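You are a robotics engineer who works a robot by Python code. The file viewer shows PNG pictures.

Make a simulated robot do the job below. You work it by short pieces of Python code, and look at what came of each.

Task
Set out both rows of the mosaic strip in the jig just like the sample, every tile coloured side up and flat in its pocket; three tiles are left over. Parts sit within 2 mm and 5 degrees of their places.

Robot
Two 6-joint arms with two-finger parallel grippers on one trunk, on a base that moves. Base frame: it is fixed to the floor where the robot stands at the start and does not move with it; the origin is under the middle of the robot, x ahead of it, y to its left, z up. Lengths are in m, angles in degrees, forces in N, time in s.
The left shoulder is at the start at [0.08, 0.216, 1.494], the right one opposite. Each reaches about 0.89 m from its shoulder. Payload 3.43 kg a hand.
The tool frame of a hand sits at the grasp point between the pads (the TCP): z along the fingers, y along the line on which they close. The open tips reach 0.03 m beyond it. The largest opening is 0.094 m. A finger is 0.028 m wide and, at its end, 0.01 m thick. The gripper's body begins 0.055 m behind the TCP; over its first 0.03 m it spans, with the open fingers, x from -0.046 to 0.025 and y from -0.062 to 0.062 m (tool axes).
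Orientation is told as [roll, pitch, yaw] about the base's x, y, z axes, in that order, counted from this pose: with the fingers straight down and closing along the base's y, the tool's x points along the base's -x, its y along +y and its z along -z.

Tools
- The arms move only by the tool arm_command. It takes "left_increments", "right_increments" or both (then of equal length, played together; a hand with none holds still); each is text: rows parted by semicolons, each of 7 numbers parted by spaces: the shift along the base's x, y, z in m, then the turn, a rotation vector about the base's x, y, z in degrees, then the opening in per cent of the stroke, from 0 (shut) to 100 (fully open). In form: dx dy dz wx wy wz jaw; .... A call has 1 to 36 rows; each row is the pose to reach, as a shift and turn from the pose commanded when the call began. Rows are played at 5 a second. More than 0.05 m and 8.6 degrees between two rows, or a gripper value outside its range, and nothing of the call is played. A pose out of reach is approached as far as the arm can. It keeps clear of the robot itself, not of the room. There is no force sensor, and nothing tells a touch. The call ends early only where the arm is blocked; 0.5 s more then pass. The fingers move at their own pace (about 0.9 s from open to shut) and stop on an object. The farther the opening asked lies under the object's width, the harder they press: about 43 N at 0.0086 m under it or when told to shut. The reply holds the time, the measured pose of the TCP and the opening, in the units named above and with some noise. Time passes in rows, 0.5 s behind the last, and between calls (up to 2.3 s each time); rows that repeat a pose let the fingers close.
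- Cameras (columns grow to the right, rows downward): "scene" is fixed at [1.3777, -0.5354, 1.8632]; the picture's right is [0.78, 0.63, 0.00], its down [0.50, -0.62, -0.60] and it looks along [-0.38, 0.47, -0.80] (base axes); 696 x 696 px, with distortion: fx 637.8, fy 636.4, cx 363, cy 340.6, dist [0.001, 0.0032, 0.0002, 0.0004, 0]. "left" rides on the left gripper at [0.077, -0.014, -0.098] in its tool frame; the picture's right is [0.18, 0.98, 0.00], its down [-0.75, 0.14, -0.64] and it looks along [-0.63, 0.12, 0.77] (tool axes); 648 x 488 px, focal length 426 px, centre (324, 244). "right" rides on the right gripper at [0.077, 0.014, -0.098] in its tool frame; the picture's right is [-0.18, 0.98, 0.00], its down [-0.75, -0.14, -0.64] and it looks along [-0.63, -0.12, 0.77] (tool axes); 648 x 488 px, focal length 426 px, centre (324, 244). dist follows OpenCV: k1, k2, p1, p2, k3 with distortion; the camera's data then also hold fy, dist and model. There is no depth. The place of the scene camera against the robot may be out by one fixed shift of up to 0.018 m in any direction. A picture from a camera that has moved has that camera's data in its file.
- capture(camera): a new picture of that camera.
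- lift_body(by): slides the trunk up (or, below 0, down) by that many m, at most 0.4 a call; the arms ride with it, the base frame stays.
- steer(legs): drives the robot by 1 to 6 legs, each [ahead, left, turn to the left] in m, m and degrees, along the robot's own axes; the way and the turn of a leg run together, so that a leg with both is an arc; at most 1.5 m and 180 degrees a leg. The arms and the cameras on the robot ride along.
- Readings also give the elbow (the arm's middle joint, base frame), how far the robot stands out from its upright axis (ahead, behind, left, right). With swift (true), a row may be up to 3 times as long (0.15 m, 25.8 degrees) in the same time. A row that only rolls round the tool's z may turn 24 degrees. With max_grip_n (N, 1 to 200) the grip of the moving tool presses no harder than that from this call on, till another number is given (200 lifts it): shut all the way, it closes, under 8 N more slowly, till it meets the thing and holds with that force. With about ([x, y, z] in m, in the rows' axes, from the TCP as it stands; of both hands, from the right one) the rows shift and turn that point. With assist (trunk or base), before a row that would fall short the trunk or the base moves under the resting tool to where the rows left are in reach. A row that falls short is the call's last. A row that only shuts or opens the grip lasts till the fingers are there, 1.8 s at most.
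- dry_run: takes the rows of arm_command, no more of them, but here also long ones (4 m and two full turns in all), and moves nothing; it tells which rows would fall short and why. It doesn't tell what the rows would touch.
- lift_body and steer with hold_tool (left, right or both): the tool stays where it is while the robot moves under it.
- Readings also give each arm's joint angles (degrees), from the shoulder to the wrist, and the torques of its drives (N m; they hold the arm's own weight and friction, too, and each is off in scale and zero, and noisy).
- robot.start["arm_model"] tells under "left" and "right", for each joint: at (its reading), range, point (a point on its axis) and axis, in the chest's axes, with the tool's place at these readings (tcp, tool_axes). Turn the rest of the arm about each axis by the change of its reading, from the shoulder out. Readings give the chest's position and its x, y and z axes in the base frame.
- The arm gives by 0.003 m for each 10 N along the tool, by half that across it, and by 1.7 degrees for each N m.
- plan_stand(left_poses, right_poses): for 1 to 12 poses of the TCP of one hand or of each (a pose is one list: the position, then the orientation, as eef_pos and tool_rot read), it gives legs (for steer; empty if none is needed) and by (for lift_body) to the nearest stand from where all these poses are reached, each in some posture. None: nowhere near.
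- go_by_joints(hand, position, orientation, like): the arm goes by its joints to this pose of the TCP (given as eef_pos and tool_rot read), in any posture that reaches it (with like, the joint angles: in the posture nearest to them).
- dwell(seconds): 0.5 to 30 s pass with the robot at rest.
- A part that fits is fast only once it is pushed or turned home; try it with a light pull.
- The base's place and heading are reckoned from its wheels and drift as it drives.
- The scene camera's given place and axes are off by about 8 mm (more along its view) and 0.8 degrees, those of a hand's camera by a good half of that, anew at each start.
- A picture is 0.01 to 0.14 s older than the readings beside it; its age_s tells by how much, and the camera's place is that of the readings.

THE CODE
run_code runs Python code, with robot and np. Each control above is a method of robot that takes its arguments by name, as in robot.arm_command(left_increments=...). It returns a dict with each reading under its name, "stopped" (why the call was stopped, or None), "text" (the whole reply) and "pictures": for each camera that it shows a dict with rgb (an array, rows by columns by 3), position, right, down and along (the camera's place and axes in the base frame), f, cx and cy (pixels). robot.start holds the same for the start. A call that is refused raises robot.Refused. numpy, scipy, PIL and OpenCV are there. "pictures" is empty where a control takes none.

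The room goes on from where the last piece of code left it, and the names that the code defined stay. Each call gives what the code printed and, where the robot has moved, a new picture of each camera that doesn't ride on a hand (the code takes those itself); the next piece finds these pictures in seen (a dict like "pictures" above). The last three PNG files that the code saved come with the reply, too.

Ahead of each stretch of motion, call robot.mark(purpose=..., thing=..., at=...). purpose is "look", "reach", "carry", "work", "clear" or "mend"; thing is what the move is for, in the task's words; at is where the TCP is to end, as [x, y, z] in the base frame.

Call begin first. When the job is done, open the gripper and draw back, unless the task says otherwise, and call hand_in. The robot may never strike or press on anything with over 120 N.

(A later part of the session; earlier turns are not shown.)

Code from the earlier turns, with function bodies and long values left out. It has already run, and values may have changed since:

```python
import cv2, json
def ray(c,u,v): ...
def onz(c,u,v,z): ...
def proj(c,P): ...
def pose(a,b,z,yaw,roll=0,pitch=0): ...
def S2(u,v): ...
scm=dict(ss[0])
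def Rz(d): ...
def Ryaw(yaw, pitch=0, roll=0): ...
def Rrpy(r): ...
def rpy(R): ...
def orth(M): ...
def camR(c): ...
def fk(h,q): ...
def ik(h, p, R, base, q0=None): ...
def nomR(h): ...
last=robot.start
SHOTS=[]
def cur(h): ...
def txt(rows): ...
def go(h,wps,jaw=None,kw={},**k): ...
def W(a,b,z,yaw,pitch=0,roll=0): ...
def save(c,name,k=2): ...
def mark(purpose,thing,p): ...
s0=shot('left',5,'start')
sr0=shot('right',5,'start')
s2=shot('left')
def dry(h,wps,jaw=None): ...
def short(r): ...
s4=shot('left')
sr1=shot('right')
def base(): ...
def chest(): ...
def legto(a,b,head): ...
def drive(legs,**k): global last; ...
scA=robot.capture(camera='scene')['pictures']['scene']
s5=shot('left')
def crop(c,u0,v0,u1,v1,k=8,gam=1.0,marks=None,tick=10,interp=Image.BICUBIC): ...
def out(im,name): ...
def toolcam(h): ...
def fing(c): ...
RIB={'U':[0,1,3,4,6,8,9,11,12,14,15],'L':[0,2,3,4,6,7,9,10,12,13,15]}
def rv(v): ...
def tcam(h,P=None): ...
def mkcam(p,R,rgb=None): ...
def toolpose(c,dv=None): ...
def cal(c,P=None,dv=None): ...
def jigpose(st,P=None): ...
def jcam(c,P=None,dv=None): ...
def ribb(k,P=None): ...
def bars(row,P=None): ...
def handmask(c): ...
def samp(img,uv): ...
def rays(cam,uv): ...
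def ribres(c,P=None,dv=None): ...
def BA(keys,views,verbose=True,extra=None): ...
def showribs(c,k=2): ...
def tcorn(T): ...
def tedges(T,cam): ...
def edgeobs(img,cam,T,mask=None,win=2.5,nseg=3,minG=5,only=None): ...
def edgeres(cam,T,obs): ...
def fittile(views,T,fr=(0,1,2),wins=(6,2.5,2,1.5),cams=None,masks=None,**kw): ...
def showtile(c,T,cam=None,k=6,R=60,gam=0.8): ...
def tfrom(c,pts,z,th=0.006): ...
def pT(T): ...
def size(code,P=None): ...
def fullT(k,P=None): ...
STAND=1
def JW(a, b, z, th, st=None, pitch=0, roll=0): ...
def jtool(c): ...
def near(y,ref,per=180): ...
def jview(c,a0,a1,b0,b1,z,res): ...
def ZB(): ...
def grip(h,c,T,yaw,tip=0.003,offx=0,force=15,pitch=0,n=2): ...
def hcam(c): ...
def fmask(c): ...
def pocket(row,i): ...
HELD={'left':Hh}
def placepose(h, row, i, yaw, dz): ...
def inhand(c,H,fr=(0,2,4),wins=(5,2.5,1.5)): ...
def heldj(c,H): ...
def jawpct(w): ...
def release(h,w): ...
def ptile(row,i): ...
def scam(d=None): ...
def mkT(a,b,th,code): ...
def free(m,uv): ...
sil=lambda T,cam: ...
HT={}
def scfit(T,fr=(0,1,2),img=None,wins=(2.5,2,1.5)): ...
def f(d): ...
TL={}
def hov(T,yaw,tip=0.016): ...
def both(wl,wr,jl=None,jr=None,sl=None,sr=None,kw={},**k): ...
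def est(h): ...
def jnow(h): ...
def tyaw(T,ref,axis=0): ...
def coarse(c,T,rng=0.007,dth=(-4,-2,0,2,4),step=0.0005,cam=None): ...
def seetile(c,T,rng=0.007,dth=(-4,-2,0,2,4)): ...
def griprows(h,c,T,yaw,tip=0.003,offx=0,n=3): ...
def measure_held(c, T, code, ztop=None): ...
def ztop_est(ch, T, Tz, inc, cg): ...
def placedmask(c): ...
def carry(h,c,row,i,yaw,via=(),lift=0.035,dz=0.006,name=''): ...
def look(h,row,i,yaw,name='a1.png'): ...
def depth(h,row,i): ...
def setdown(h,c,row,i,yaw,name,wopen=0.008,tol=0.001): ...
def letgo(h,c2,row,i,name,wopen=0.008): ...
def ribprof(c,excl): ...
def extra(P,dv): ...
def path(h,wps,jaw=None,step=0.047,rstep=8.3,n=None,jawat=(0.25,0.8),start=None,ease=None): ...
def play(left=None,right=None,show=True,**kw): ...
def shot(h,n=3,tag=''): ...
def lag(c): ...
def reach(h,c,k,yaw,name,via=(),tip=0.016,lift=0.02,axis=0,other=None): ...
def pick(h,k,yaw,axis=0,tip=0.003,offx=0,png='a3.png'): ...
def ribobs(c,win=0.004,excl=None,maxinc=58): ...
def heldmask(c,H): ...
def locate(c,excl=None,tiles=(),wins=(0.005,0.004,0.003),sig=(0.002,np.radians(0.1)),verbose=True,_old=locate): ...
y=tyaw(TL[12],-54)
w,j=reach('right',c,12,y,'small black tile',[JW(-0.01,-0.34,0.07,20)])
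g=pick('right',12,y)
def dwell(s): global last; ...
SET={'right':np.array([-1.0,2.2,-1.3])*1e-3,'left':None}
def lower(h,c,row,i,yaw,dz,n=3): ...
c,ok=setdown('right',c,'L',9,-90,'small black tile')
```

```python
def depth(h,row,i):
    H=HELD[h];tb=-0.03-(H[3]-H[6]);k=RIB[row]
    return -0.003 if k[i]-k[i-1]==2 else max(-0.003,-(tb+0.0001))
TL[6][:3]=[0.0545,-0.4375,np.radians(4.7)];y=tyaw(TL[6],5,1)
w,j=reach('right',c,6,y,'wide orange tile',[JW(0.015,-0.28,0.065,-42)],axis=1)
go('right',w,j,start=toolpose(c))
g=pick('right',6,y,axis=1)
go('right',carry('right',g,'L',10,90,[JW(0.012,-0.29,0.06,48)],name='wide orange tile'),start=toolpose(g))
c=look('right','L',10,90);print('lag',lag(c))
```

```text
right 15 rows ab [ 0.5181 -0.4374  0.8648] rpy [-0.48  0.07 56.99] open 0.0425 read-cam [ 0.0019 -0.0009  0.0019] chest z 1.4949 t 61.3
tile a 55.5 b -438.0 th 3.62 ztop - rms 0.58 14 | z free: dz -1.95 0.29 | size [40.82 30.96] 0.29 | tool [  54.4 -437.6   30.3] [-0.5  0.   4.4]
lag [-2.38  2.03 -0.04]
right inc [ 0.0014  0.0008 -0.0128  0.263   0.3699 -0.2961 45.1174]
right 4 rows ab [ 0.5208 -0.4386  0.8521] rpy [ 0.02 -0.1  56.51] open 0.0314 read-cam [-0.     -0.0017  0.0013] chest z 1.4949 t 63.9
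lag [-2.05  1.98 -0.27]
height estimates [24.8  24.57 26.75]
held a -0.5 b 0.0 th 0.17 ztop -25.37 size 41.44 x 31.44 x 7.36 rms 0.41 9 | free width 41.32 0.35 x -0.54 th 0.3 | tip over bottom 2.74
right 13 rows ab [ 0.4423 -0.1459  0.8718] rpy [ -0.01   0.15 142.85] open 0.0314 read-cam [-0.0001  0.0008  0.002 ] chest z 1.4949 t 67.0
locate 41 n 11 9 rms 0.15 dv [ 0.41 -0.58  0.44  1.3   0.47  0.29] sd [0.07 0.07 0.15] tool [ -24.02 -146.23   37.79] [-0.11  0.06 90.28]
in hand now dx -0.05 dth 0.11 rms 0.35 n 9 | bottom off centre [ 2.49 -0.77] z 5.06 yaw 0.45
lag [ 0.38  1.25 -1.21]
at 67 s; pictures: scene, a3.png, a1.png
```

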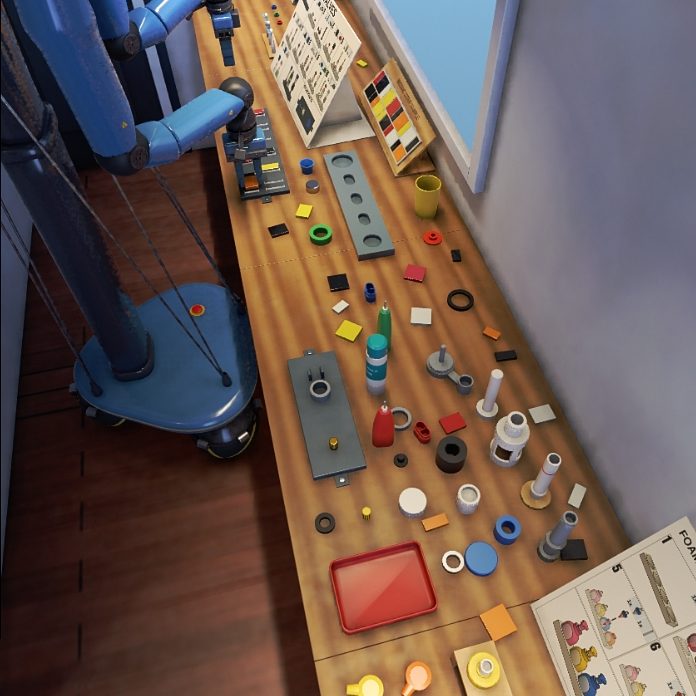

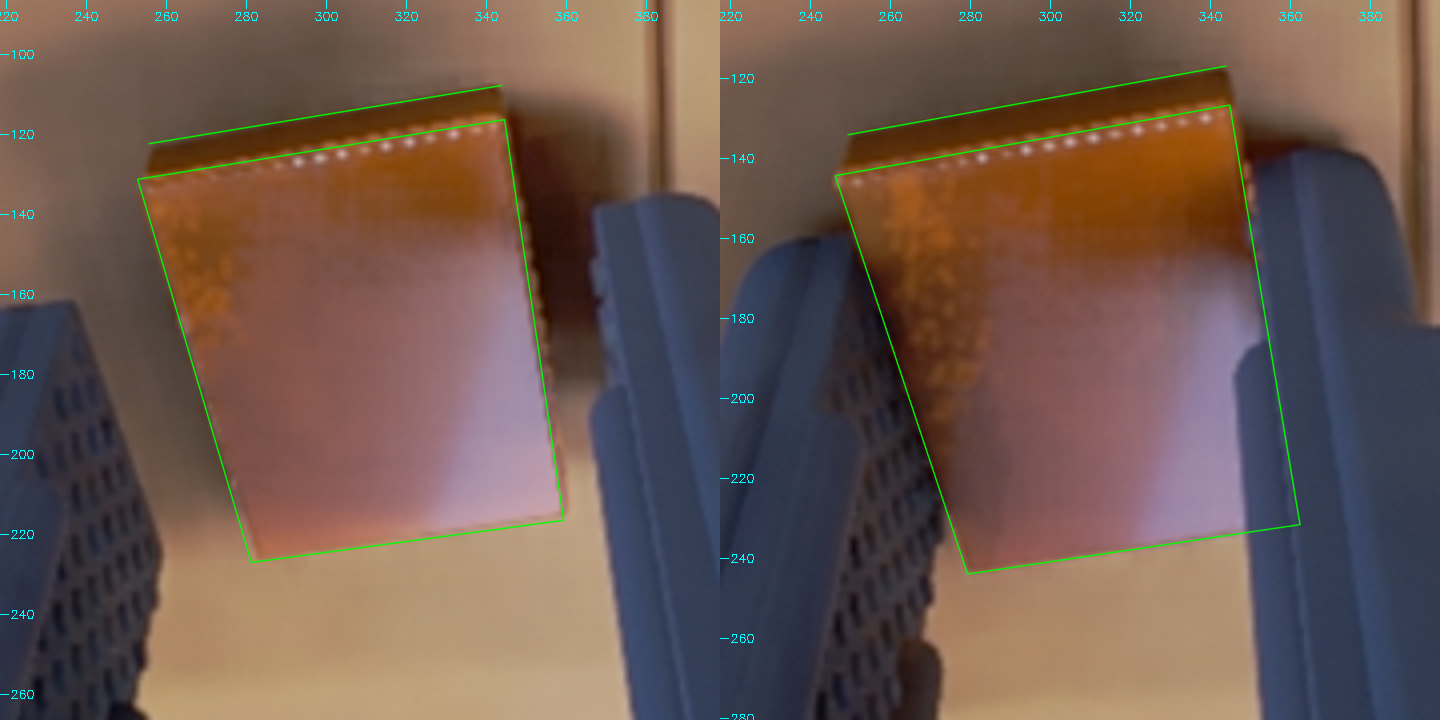

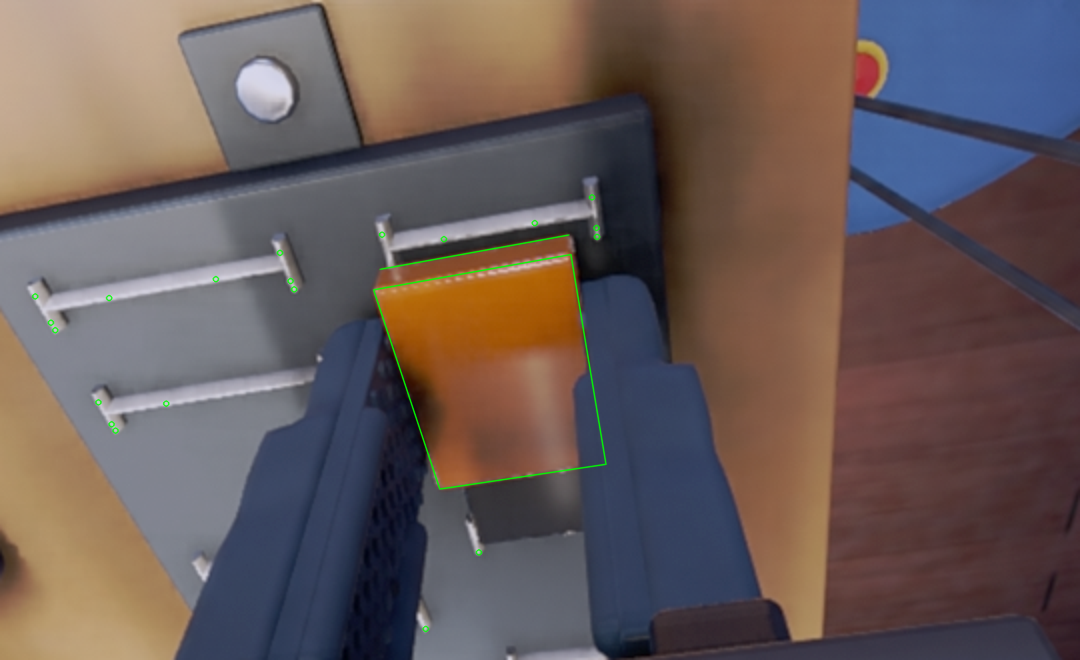

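```python
SET['right']=np.array([-1.4,1.8,-0.7])*1e-3
c,ok=setdown('right',c,'L',10,90,'wide orange tile');print(lag(SHOTS[-2]),lag(c))
```

```text
inc [-0.0016 -0.0012 -0.0081 -0.0477  0.1133 -0.4489  0.    ]
right 3 rows ab [ 0.4383 -0.1458  0.8638] rpy [  0.06   0.19 142.53] open 0.0314 read-cam [0.0008 0.0008 0.0007] chest z 1.4949 t 68.0
locate 42 n 8 8 rms 0.17 dv [ 0.5   0.51  1.04  0.23 -0.54 -1.24] sd [0.08 0.1  0.19] tool [ -26.88 -145.83   29.76] [-0.03  0.18 89.87]
in hand now dx 0.23 dth 0.09 rms 0.16 n 9 | bottom off centre [-0.41 -0.44] z -2.97 yaw 0.04
right 1 rows ab [ 0.4385 -0.1455  0.8643] rpy [  0.48   0.1  142.44] open 0.039 read-cam [-0.0015  0.001   0.0003] chest z 1.4949 t 68.8
locate 43 n 10 10 rms 0.16 dv [ 0.67 -0.58  0.25  0.69  0.15  0.58] sd [0.06 0.08 0.13] tool [ -28.06 -145.4    29.23] [ 0.4   0.04 89.88]
set: off [ 0.   -0.16] 0.72 rms 0.05 4
[-0.58  1.09 -1.19] [-1.77  1.52 -1.72]
at 69 s; pictures: scene, a1.png, a2.png
```

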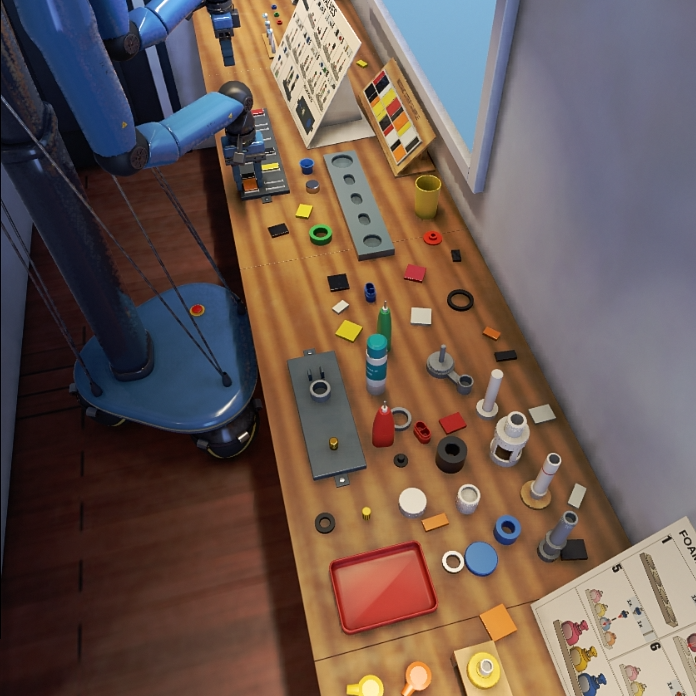

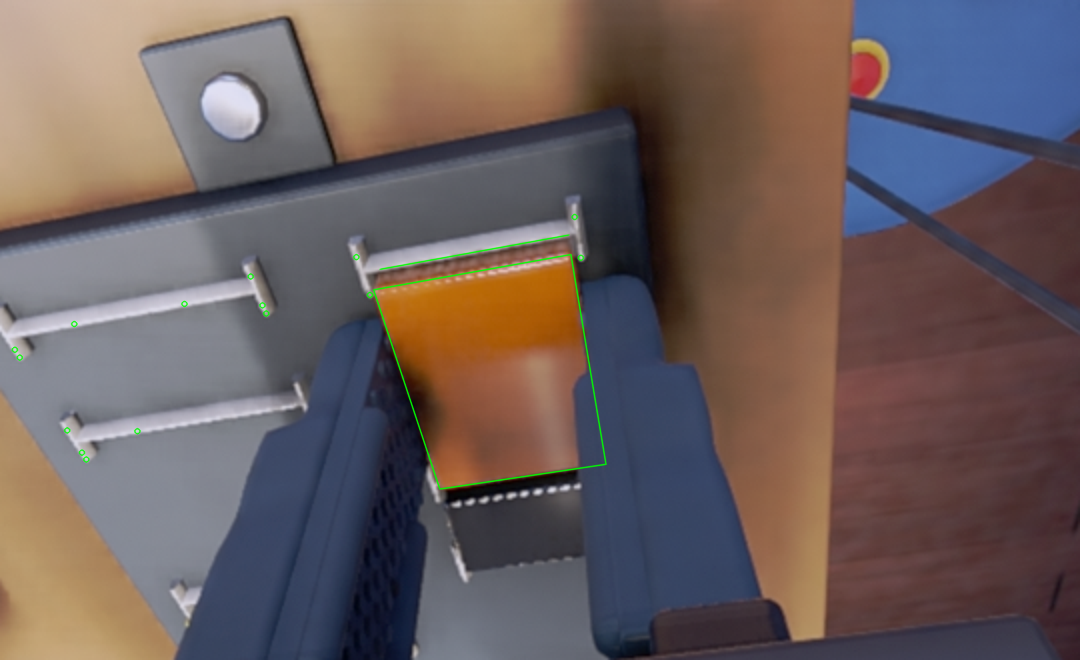

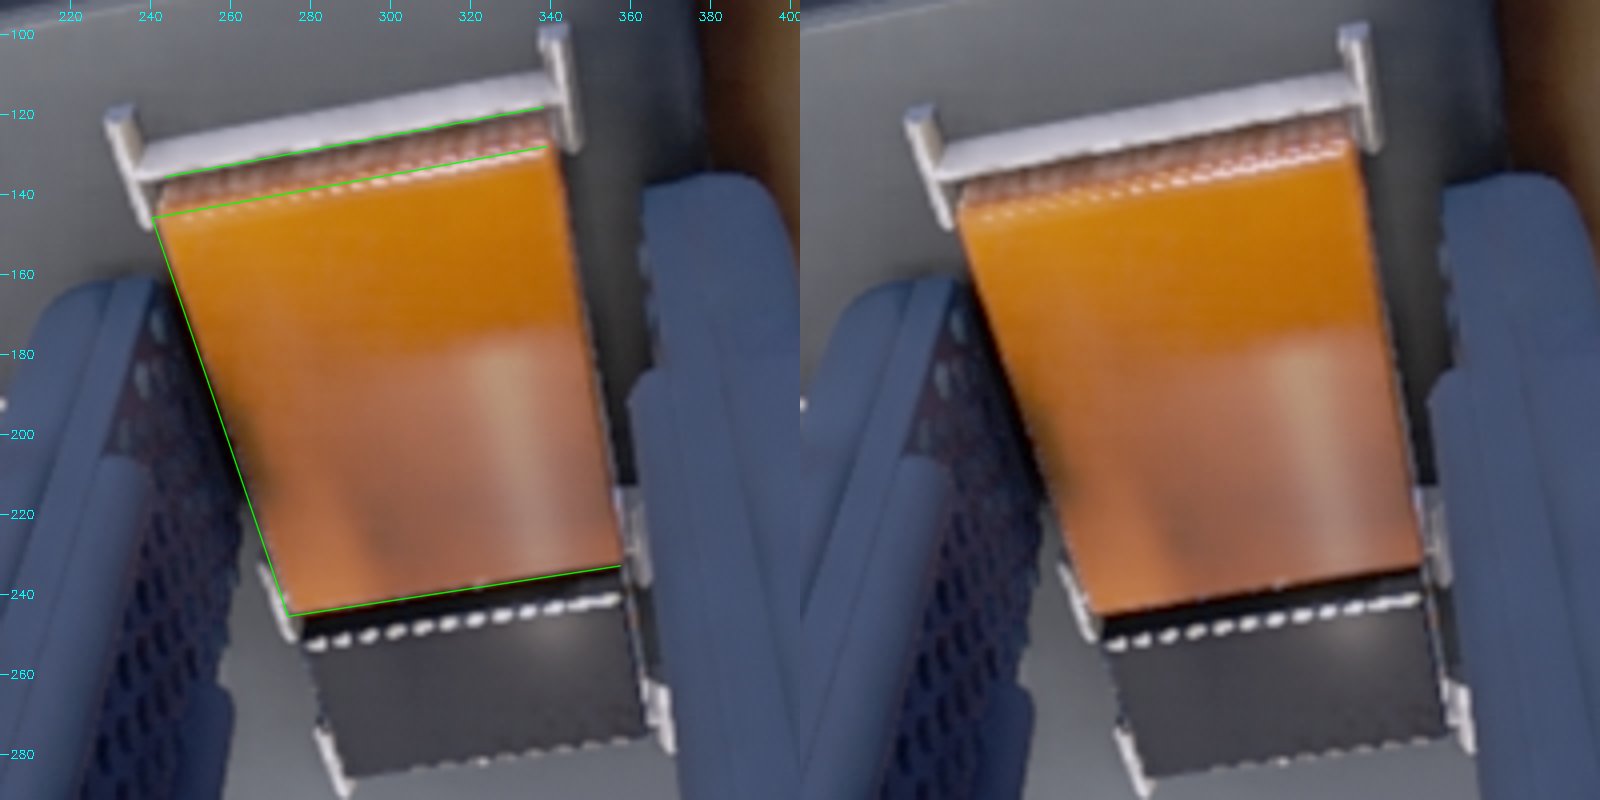

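```python
cL10=c
scB=dict(robot.capture(camera='scene')['pictures']['scene'])
def bright(c,g=0.55): d=dict(c);d['rgb']=(255*(c['rgb']/255.)**g).astype(np.uint8);return d
out(np.hstack([crop(bright(scA),0,0,260,420,3,tick=20),crop(bright(scB),0,0,260,420,3,tick=20)]),'a1.png')
out(crop(bright(scA,0.8),240,0,520,210,5,tick=10),'a2.png')
out(crop(bright(SHOTS[41]),400,0,648,260,4,tick=20),'a3.png')
```

```text
at 69 s; pictures: a1.png, a2.png, a3.png
```

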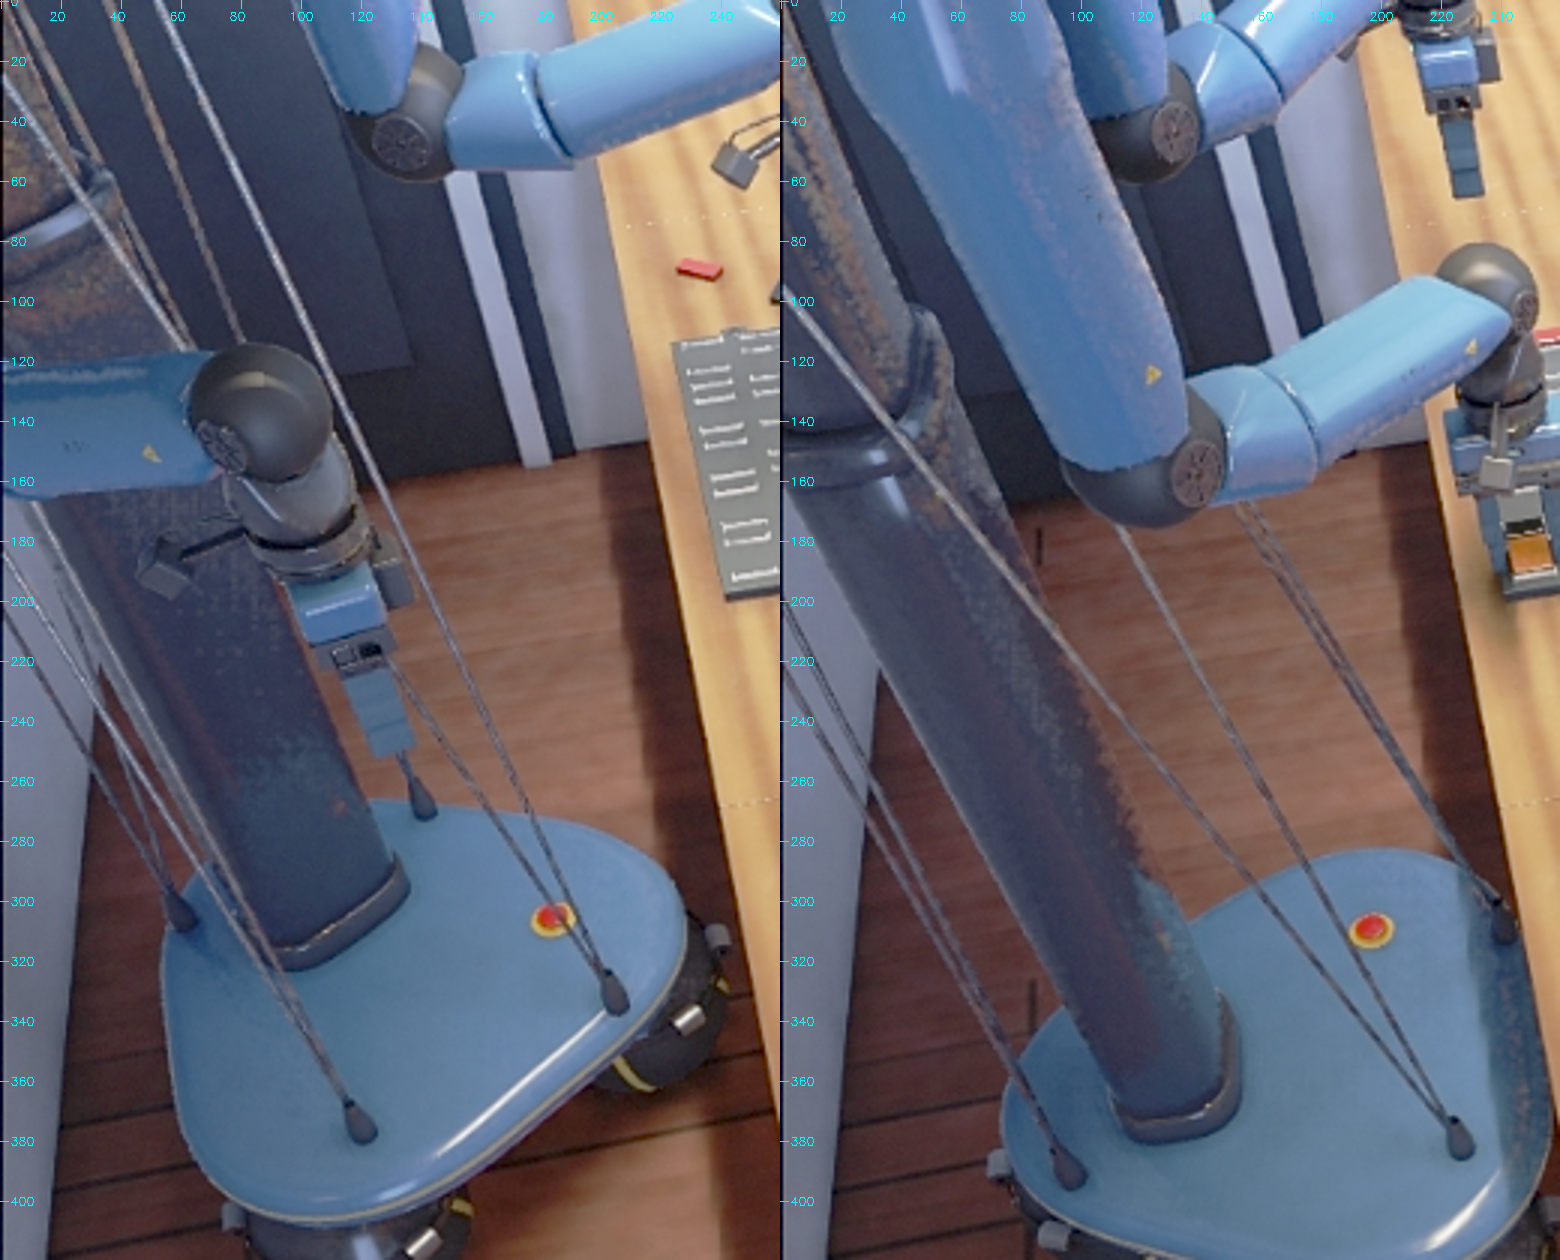

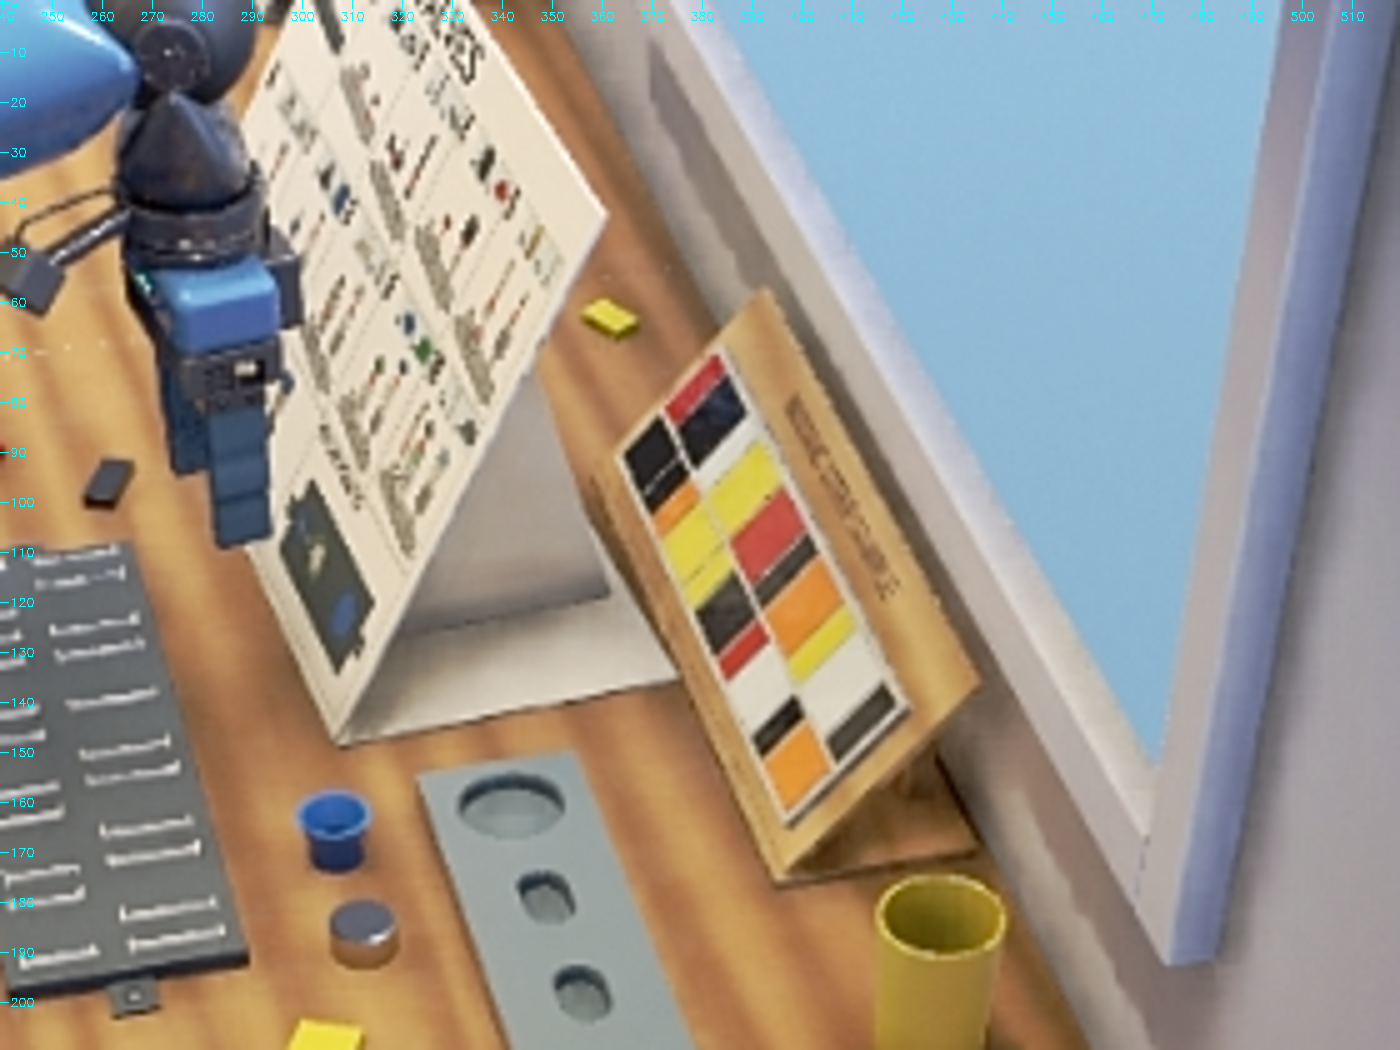

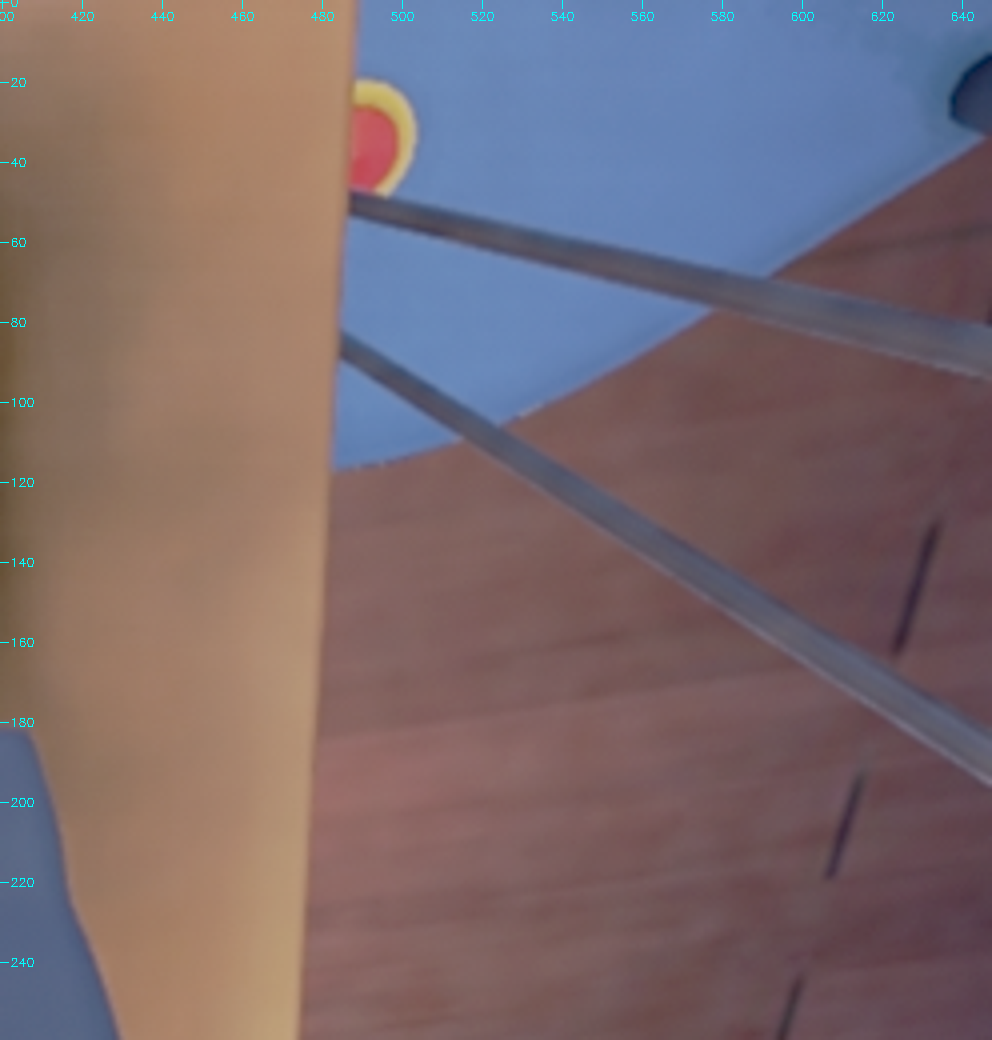

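```python
def plane(c,uv1,uv2,base):
    p,d1=ray(c,*uv1);_,d2=ray(c,*uv2);n=np.cross(d1,d2);Rb=Rz(base[2]);o=np.array([base[0],base[1],0])
    n=Rb.T@n/np.linalg.norm(n);return n,n@(Rb.T@(p-o))
bA=chest();hc=cal(SHOTS[41])
for s_,h_ in [(((202,327),(51,0)),((485,85),(648,190))),(((200,327),(0,23)),((487,50),(648,88)))]:
    n1,d1=plane(scA,*s_,(0,0,0));n2,d2=plane(hc,*h_,bA)
    print([np.linalg.solve(np.array([n1,n2,[0,0,1]]),[d1,d2,z]).round(3) for z in(0.3,0.8,1.1,1.4)])
cam=scam();zb=ZB()
def onb(uv,b):
    p,d=ray(cam,*uv);return p+d*(b-p[1])/d[1]-[0,0,zb]
def ona(uv,a):
    p,d=ray(cam,*uv);return p+d*(a-p[0])/d[0]-[0,0,zb]
def onbench(uv,h=0): return onz(cam,*uv,zb+h)-[0,0,zb]
print('board bottom right',onbench((307.5,148.5)),'plate rear right',onbench((375,135.5)),'strut foot',onbench((361,118.5),0.002),'strut rear far',onbench((345.5,74),0.002))
print('board bottom left (scene)',onbench((270.3,67)))
d=rays(jcam(s5),[(230,245)]);print('board bottom left (hand)',jcam(s5)['position']+d*(zb-jcam(s5)['position'][2])/d[0,2])
d=rays(jcam(s4),[(271,116)]);print('board bottom right (hand)',jcam(s4)['position']+d*(zb-jcam(s4)['position'][2])/d[0,2])
print('board top right',[onb((361,42.5),b) for b in(-0.02,-0.015,-0.01)])
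print('bench rear edge',[onbench(uv) for uv in[(350,0),(377,52),(458,209),(560,440),(630,548)]])
print('window corner on wall a=.445',ona((483,191),0.445),'front',onb((473.5,192.5),ona((483,191),0.445)[1]))
print('sample bottom right',onbench((395.5,176.5)),'top right',onb((435,136.5),onbench((395.5,176.5))[1]))
print('wood block',[ (lambda d:jcam(s5)['position']+d*(zb+0.008-jcam(s5)['position'][2])/d[2])(rays(jcam(s5),uv)) for uv in[(216,305),(252,296)]])
out(crop(bright(scB,0.8),240,0,310,80,12,tick=10),'a1.png')
print([ (c['id'],c['hand']) for c in SHOTS[:6]])
out(crop(bright(SHOTS[3] if False else s2),0,0,648,400,1,tick=0),'a2.png')
```

```text
[array([0.229, 0.101, 0.3  ]), array([0.124, 0.107, 0.8  ]), array([0.06, 0.11, 1.1 ]), array([-0.003,  0.114,  1.4  ])]
[array([0.313, 0.071, 0.3  ]), array([0.136, 0.038, 0.8  ]), array([0.03 , 0.018, 1.1  ]), array([-0.076, -0.001,  1.4  ])]
board bottom right [ 0.143  -0.0169  0.    ] plate rear right [ 0.3302 -0.0072  0.    ] strut foot [0.3121 0.0751 0.002 ] strut rear far [0.3228 0.3057 0.002 ]
board bottom left (scene) [0.1127 0.4049 0.    ]
board bottom left (hand) [[ 0.1124  0.4021 -0.0155]]
board bottom right (hand) [[ 0.1417 -0.0188 -0.0155]]
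board top right [array([ 0.29  , -0.02  ,  0.2692]), array([ 0.2912, -0.015 ,  0.2665]), array([ 0.2925, -0.01  ,  0.2638])]
bench rear edge [array([0.4456, 0.757 , 0.    ]), array([0.4468, 0.4058, 0.    ]), array([ 0.448 , -0.3423,  0.    ]), array([ 0.4186, -0.981 ,  0.    ]), array([ 0.4444, -1.1918,  0.    ])]
window corner on wall a=.445 [ 0.445  -0.4584  0.1491] front [ 0.4236 -0.4584  0.1496]
sample bottom right [ 0.336  -0.1867  0.    ] top right [ 0.4318 -0.1867  0.1011]
wood block [array([ 0.1515,  0.4548, -0.0075]), array([ 0.1164,  0.4546, -0.0075])]
[(0, 'left'), (1, 'right'), (2, 'left'), (3, 'left'), (4, 'left'), (5, 'left')]
at 69 s; pictures: a1.png, a2.png
```

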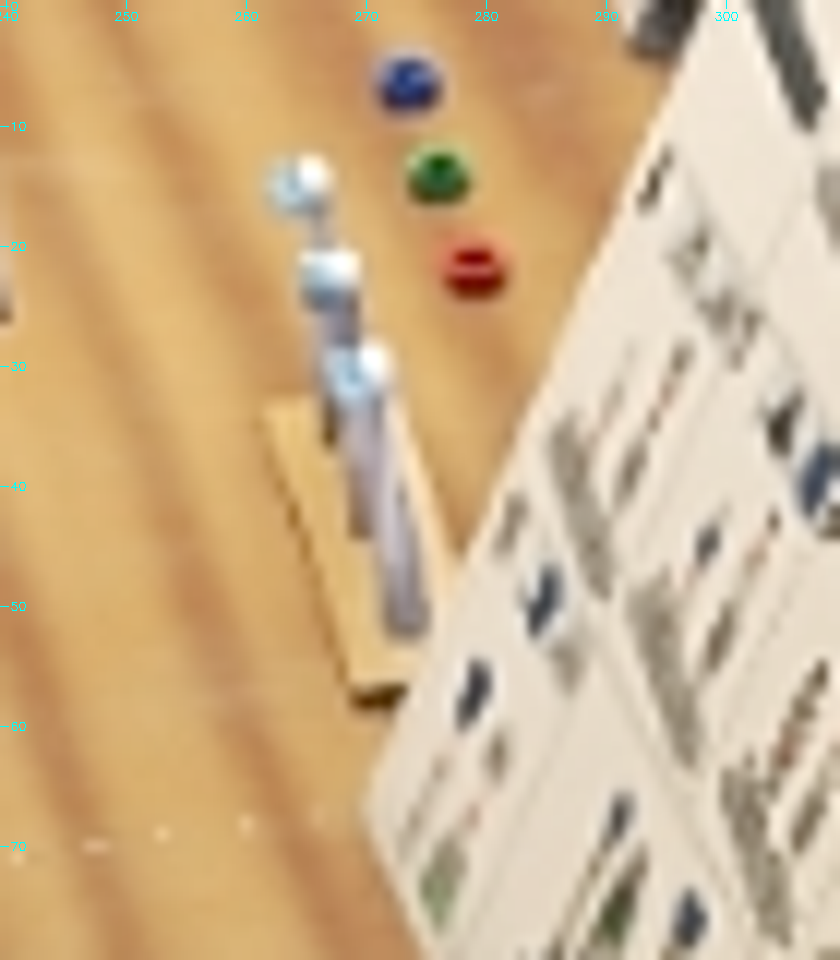

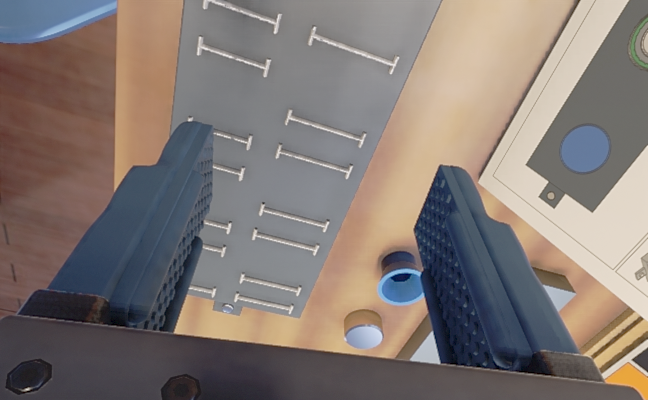

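```python
def tall(base,top,h0=0):
    B=onbench(base,h0);p,d=ray(cam,*top);s=((B[:2]-p[:2])@d[:2])/(d[:2]@d[:2]);T=p+d*s
    return B[0],B[1],T[2]-zb,np.linalg.norm(T[:2]-B[:2])
CYL={}
for n,b_,t_,r in [('post1',(273.3,51.5),(269.3,29.5),.012),('cup',(426,211),(428,184),.032),('green',(384,349),(385,301),.018),('glue',(376,388),(377,342),.018),('redbottle',(383,442),(385,401),.022),('pin',(440,368),(443,346),.008),('whitepost',(487,409),(497,374),.012),('valve',(506,456),(517,419),.018),('ringpost',(536,495),(554,459),.013),('greytube',(549,553),(570,518),.013),('blackcyl',(451,461),(451,447.5),.027),('bluecyl',(507,535),(508,525),.02),('whitecyl',(467,505),(469,494),.018),('bluefun',(307,171),(307,163),.018)]:
    x=tall(b_,t_);CYL[n]=(x[0],x[1],x[2],r);print(n,np.round(x,3))
print('board2',onbench((531,604)),[onb((687,517),b) for b in (-1.225,-1.235,-1.245)],onbench((565,696)))
out(crop(scm,420,330,696,696,4,0.8,tick=20),'a1.png')
```

```text
post1 [0.136 0.491 0.069 0.004]
cup [ 0.371 -0.33   0.081  0.001]
green [ 0.163 -0.702  0.149  0.001]
glue [ 0.124 -0.789  0.148  0.   ]
redbottle [ 0.106 -0.905  0.142  0.   ]
pin [ 0.258 -0.775  0.073  0.001]
whitepost [ 0.314 -0.886  0.118  0.   ]
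valve [ 0.311 -0.987  0.128  0.005]
ringpost [ 0.333 -1.069  0.136  0.001]
greytube [ 0.313 -1.167  0.145  0.003]
blackcyl [ 0.213 -0.971  0.049  0.005]
bluecyl [ 0.258 -1.122  0.037  0.005]
whitecyl [ 0.212 -1.056  0.044  0.002]
bluefun [ 0.123 -0.108  0.025  0.002]
board2 [ 0.2531 -1.2332  0.    ] [array([ 0.4272, -1.225 ,  0.2254]), array([ 0.4035, -1.235 ,  0.2649]), array([ 0.3798, -1.245 ,  0.3043])] [ 0.2496 -1.362   0.    ]
at 69 s; pictures: a1.png
```

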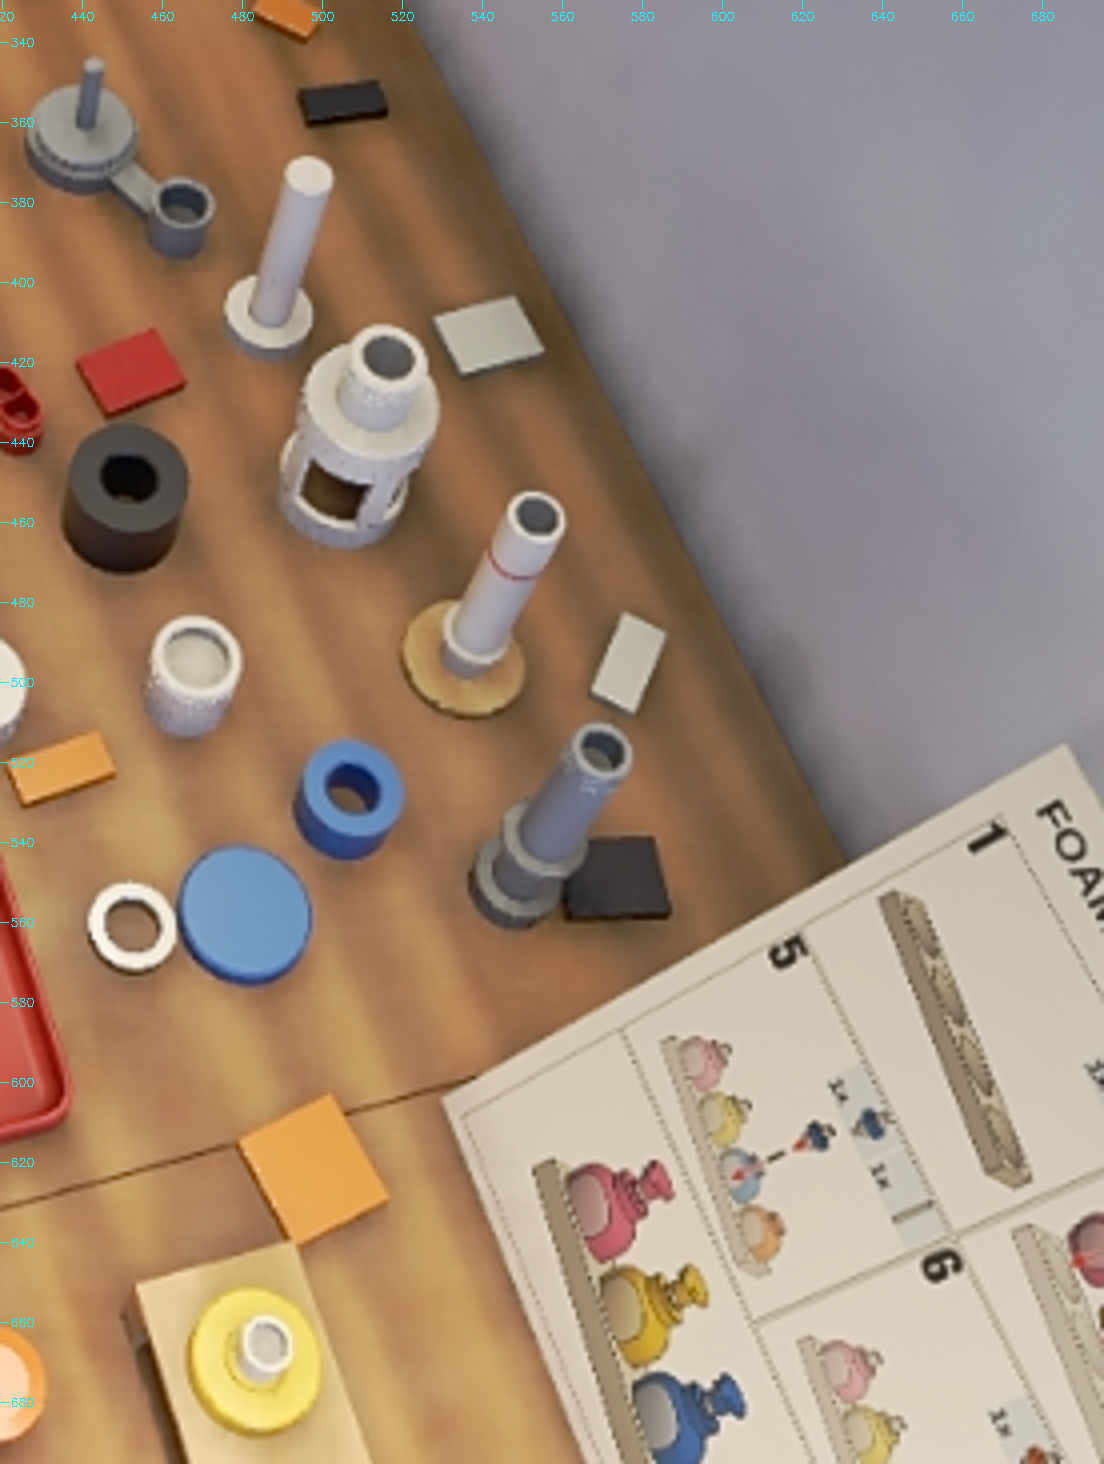

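```python
tcR=mkcam(*tcam('right'));tcL=mkcam(*tcam('left'))
for c_,uv in [(tcR,(576,308)),(tcR,(590,330)),(tcR,(648,438)),(tcR,(10,374)),(tcL,(8,316)),(tcL,(634,386))]:
    d=rays(c_,uv);print(uv,(c_['position']+d*(-0.055-c_['position'][2])/d[2]).round(4))
def toolview(img,c,cam,plane,res=0.0004):
    # ortho view of a plane of the tool frame as the scene camera sees it
    p,R=jtool(c);U=np.arange(-0.12,0.12,res);Z=np.arange(-0.27,0.04,res);ZZ,UU=np.meshgrid(Z,U,indexing='ij')
    ax,off=plane;Pt=np.stack([UU,np.full_like(UU,off),ZZ],-1) if ax=='xz' else np.stack([np.full_like(UU,off),UU,ZZ],-1)
    uv=proj(cam,p+Pt@R.T).astype(np.float32);im=cv2.remap(bright(img,0.7)['rgb'],uv[...,0],uv[...,1],cv2.INTER_CUBIC)
    for u in np.arange(-0.1,0.101,0.02): x=int((u+0.12)/res);cv2.line(im,(x,0),(x,im.shape[0]),(0,255,255) if abs(u)<1e-6 else (0,130,130),1);cv2.putText(im,'%d'%round(u*1e3),(x+1,12),0,0.4,(255,255,0),1)
    for z in np.arange(-0.25,0.04,0.02): y=int((z+0.27)/res);cv2.line(im,(0,y),(12,y),(0,255,255),1);cv2.putText(im,'%d'%round(z*1e3),(14,y+4),0,0.4,(255,255,0),1)
    return im
out(np.hstack([toolview(scA,sr1,scam(),('xz',0)),toolview(scA,s4,scam(),('xz',0)),toolview(scB,cL10,scam(),('yz',0.02))]),'a1.png')
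out(np.hstack([toolview(scm,sr0,scam(),('yz',-0.025)),toolview(scm,s0,scam(),('yz',-0.025)),toolview(scm,sr0,scam(),('xz',0))]),'a2.png')
```

```text
(576, 308) [ 0.0228  0.0477 -0.055 ]
(590, 330) [ 0.017   0.0508 -0.055 ]
(648, 438) [-0.0225  0.0701 -0.055 ]
(10, 374) [ 0.0231 -0.0466 -0.055 ]
(8, 316) [ 0.0227 -0.0472 -0.055 ]
(634, 386) [ 0.0231  0.0478 -0.055 ]
at 69 s; pictures: a1.png, a2.png
```

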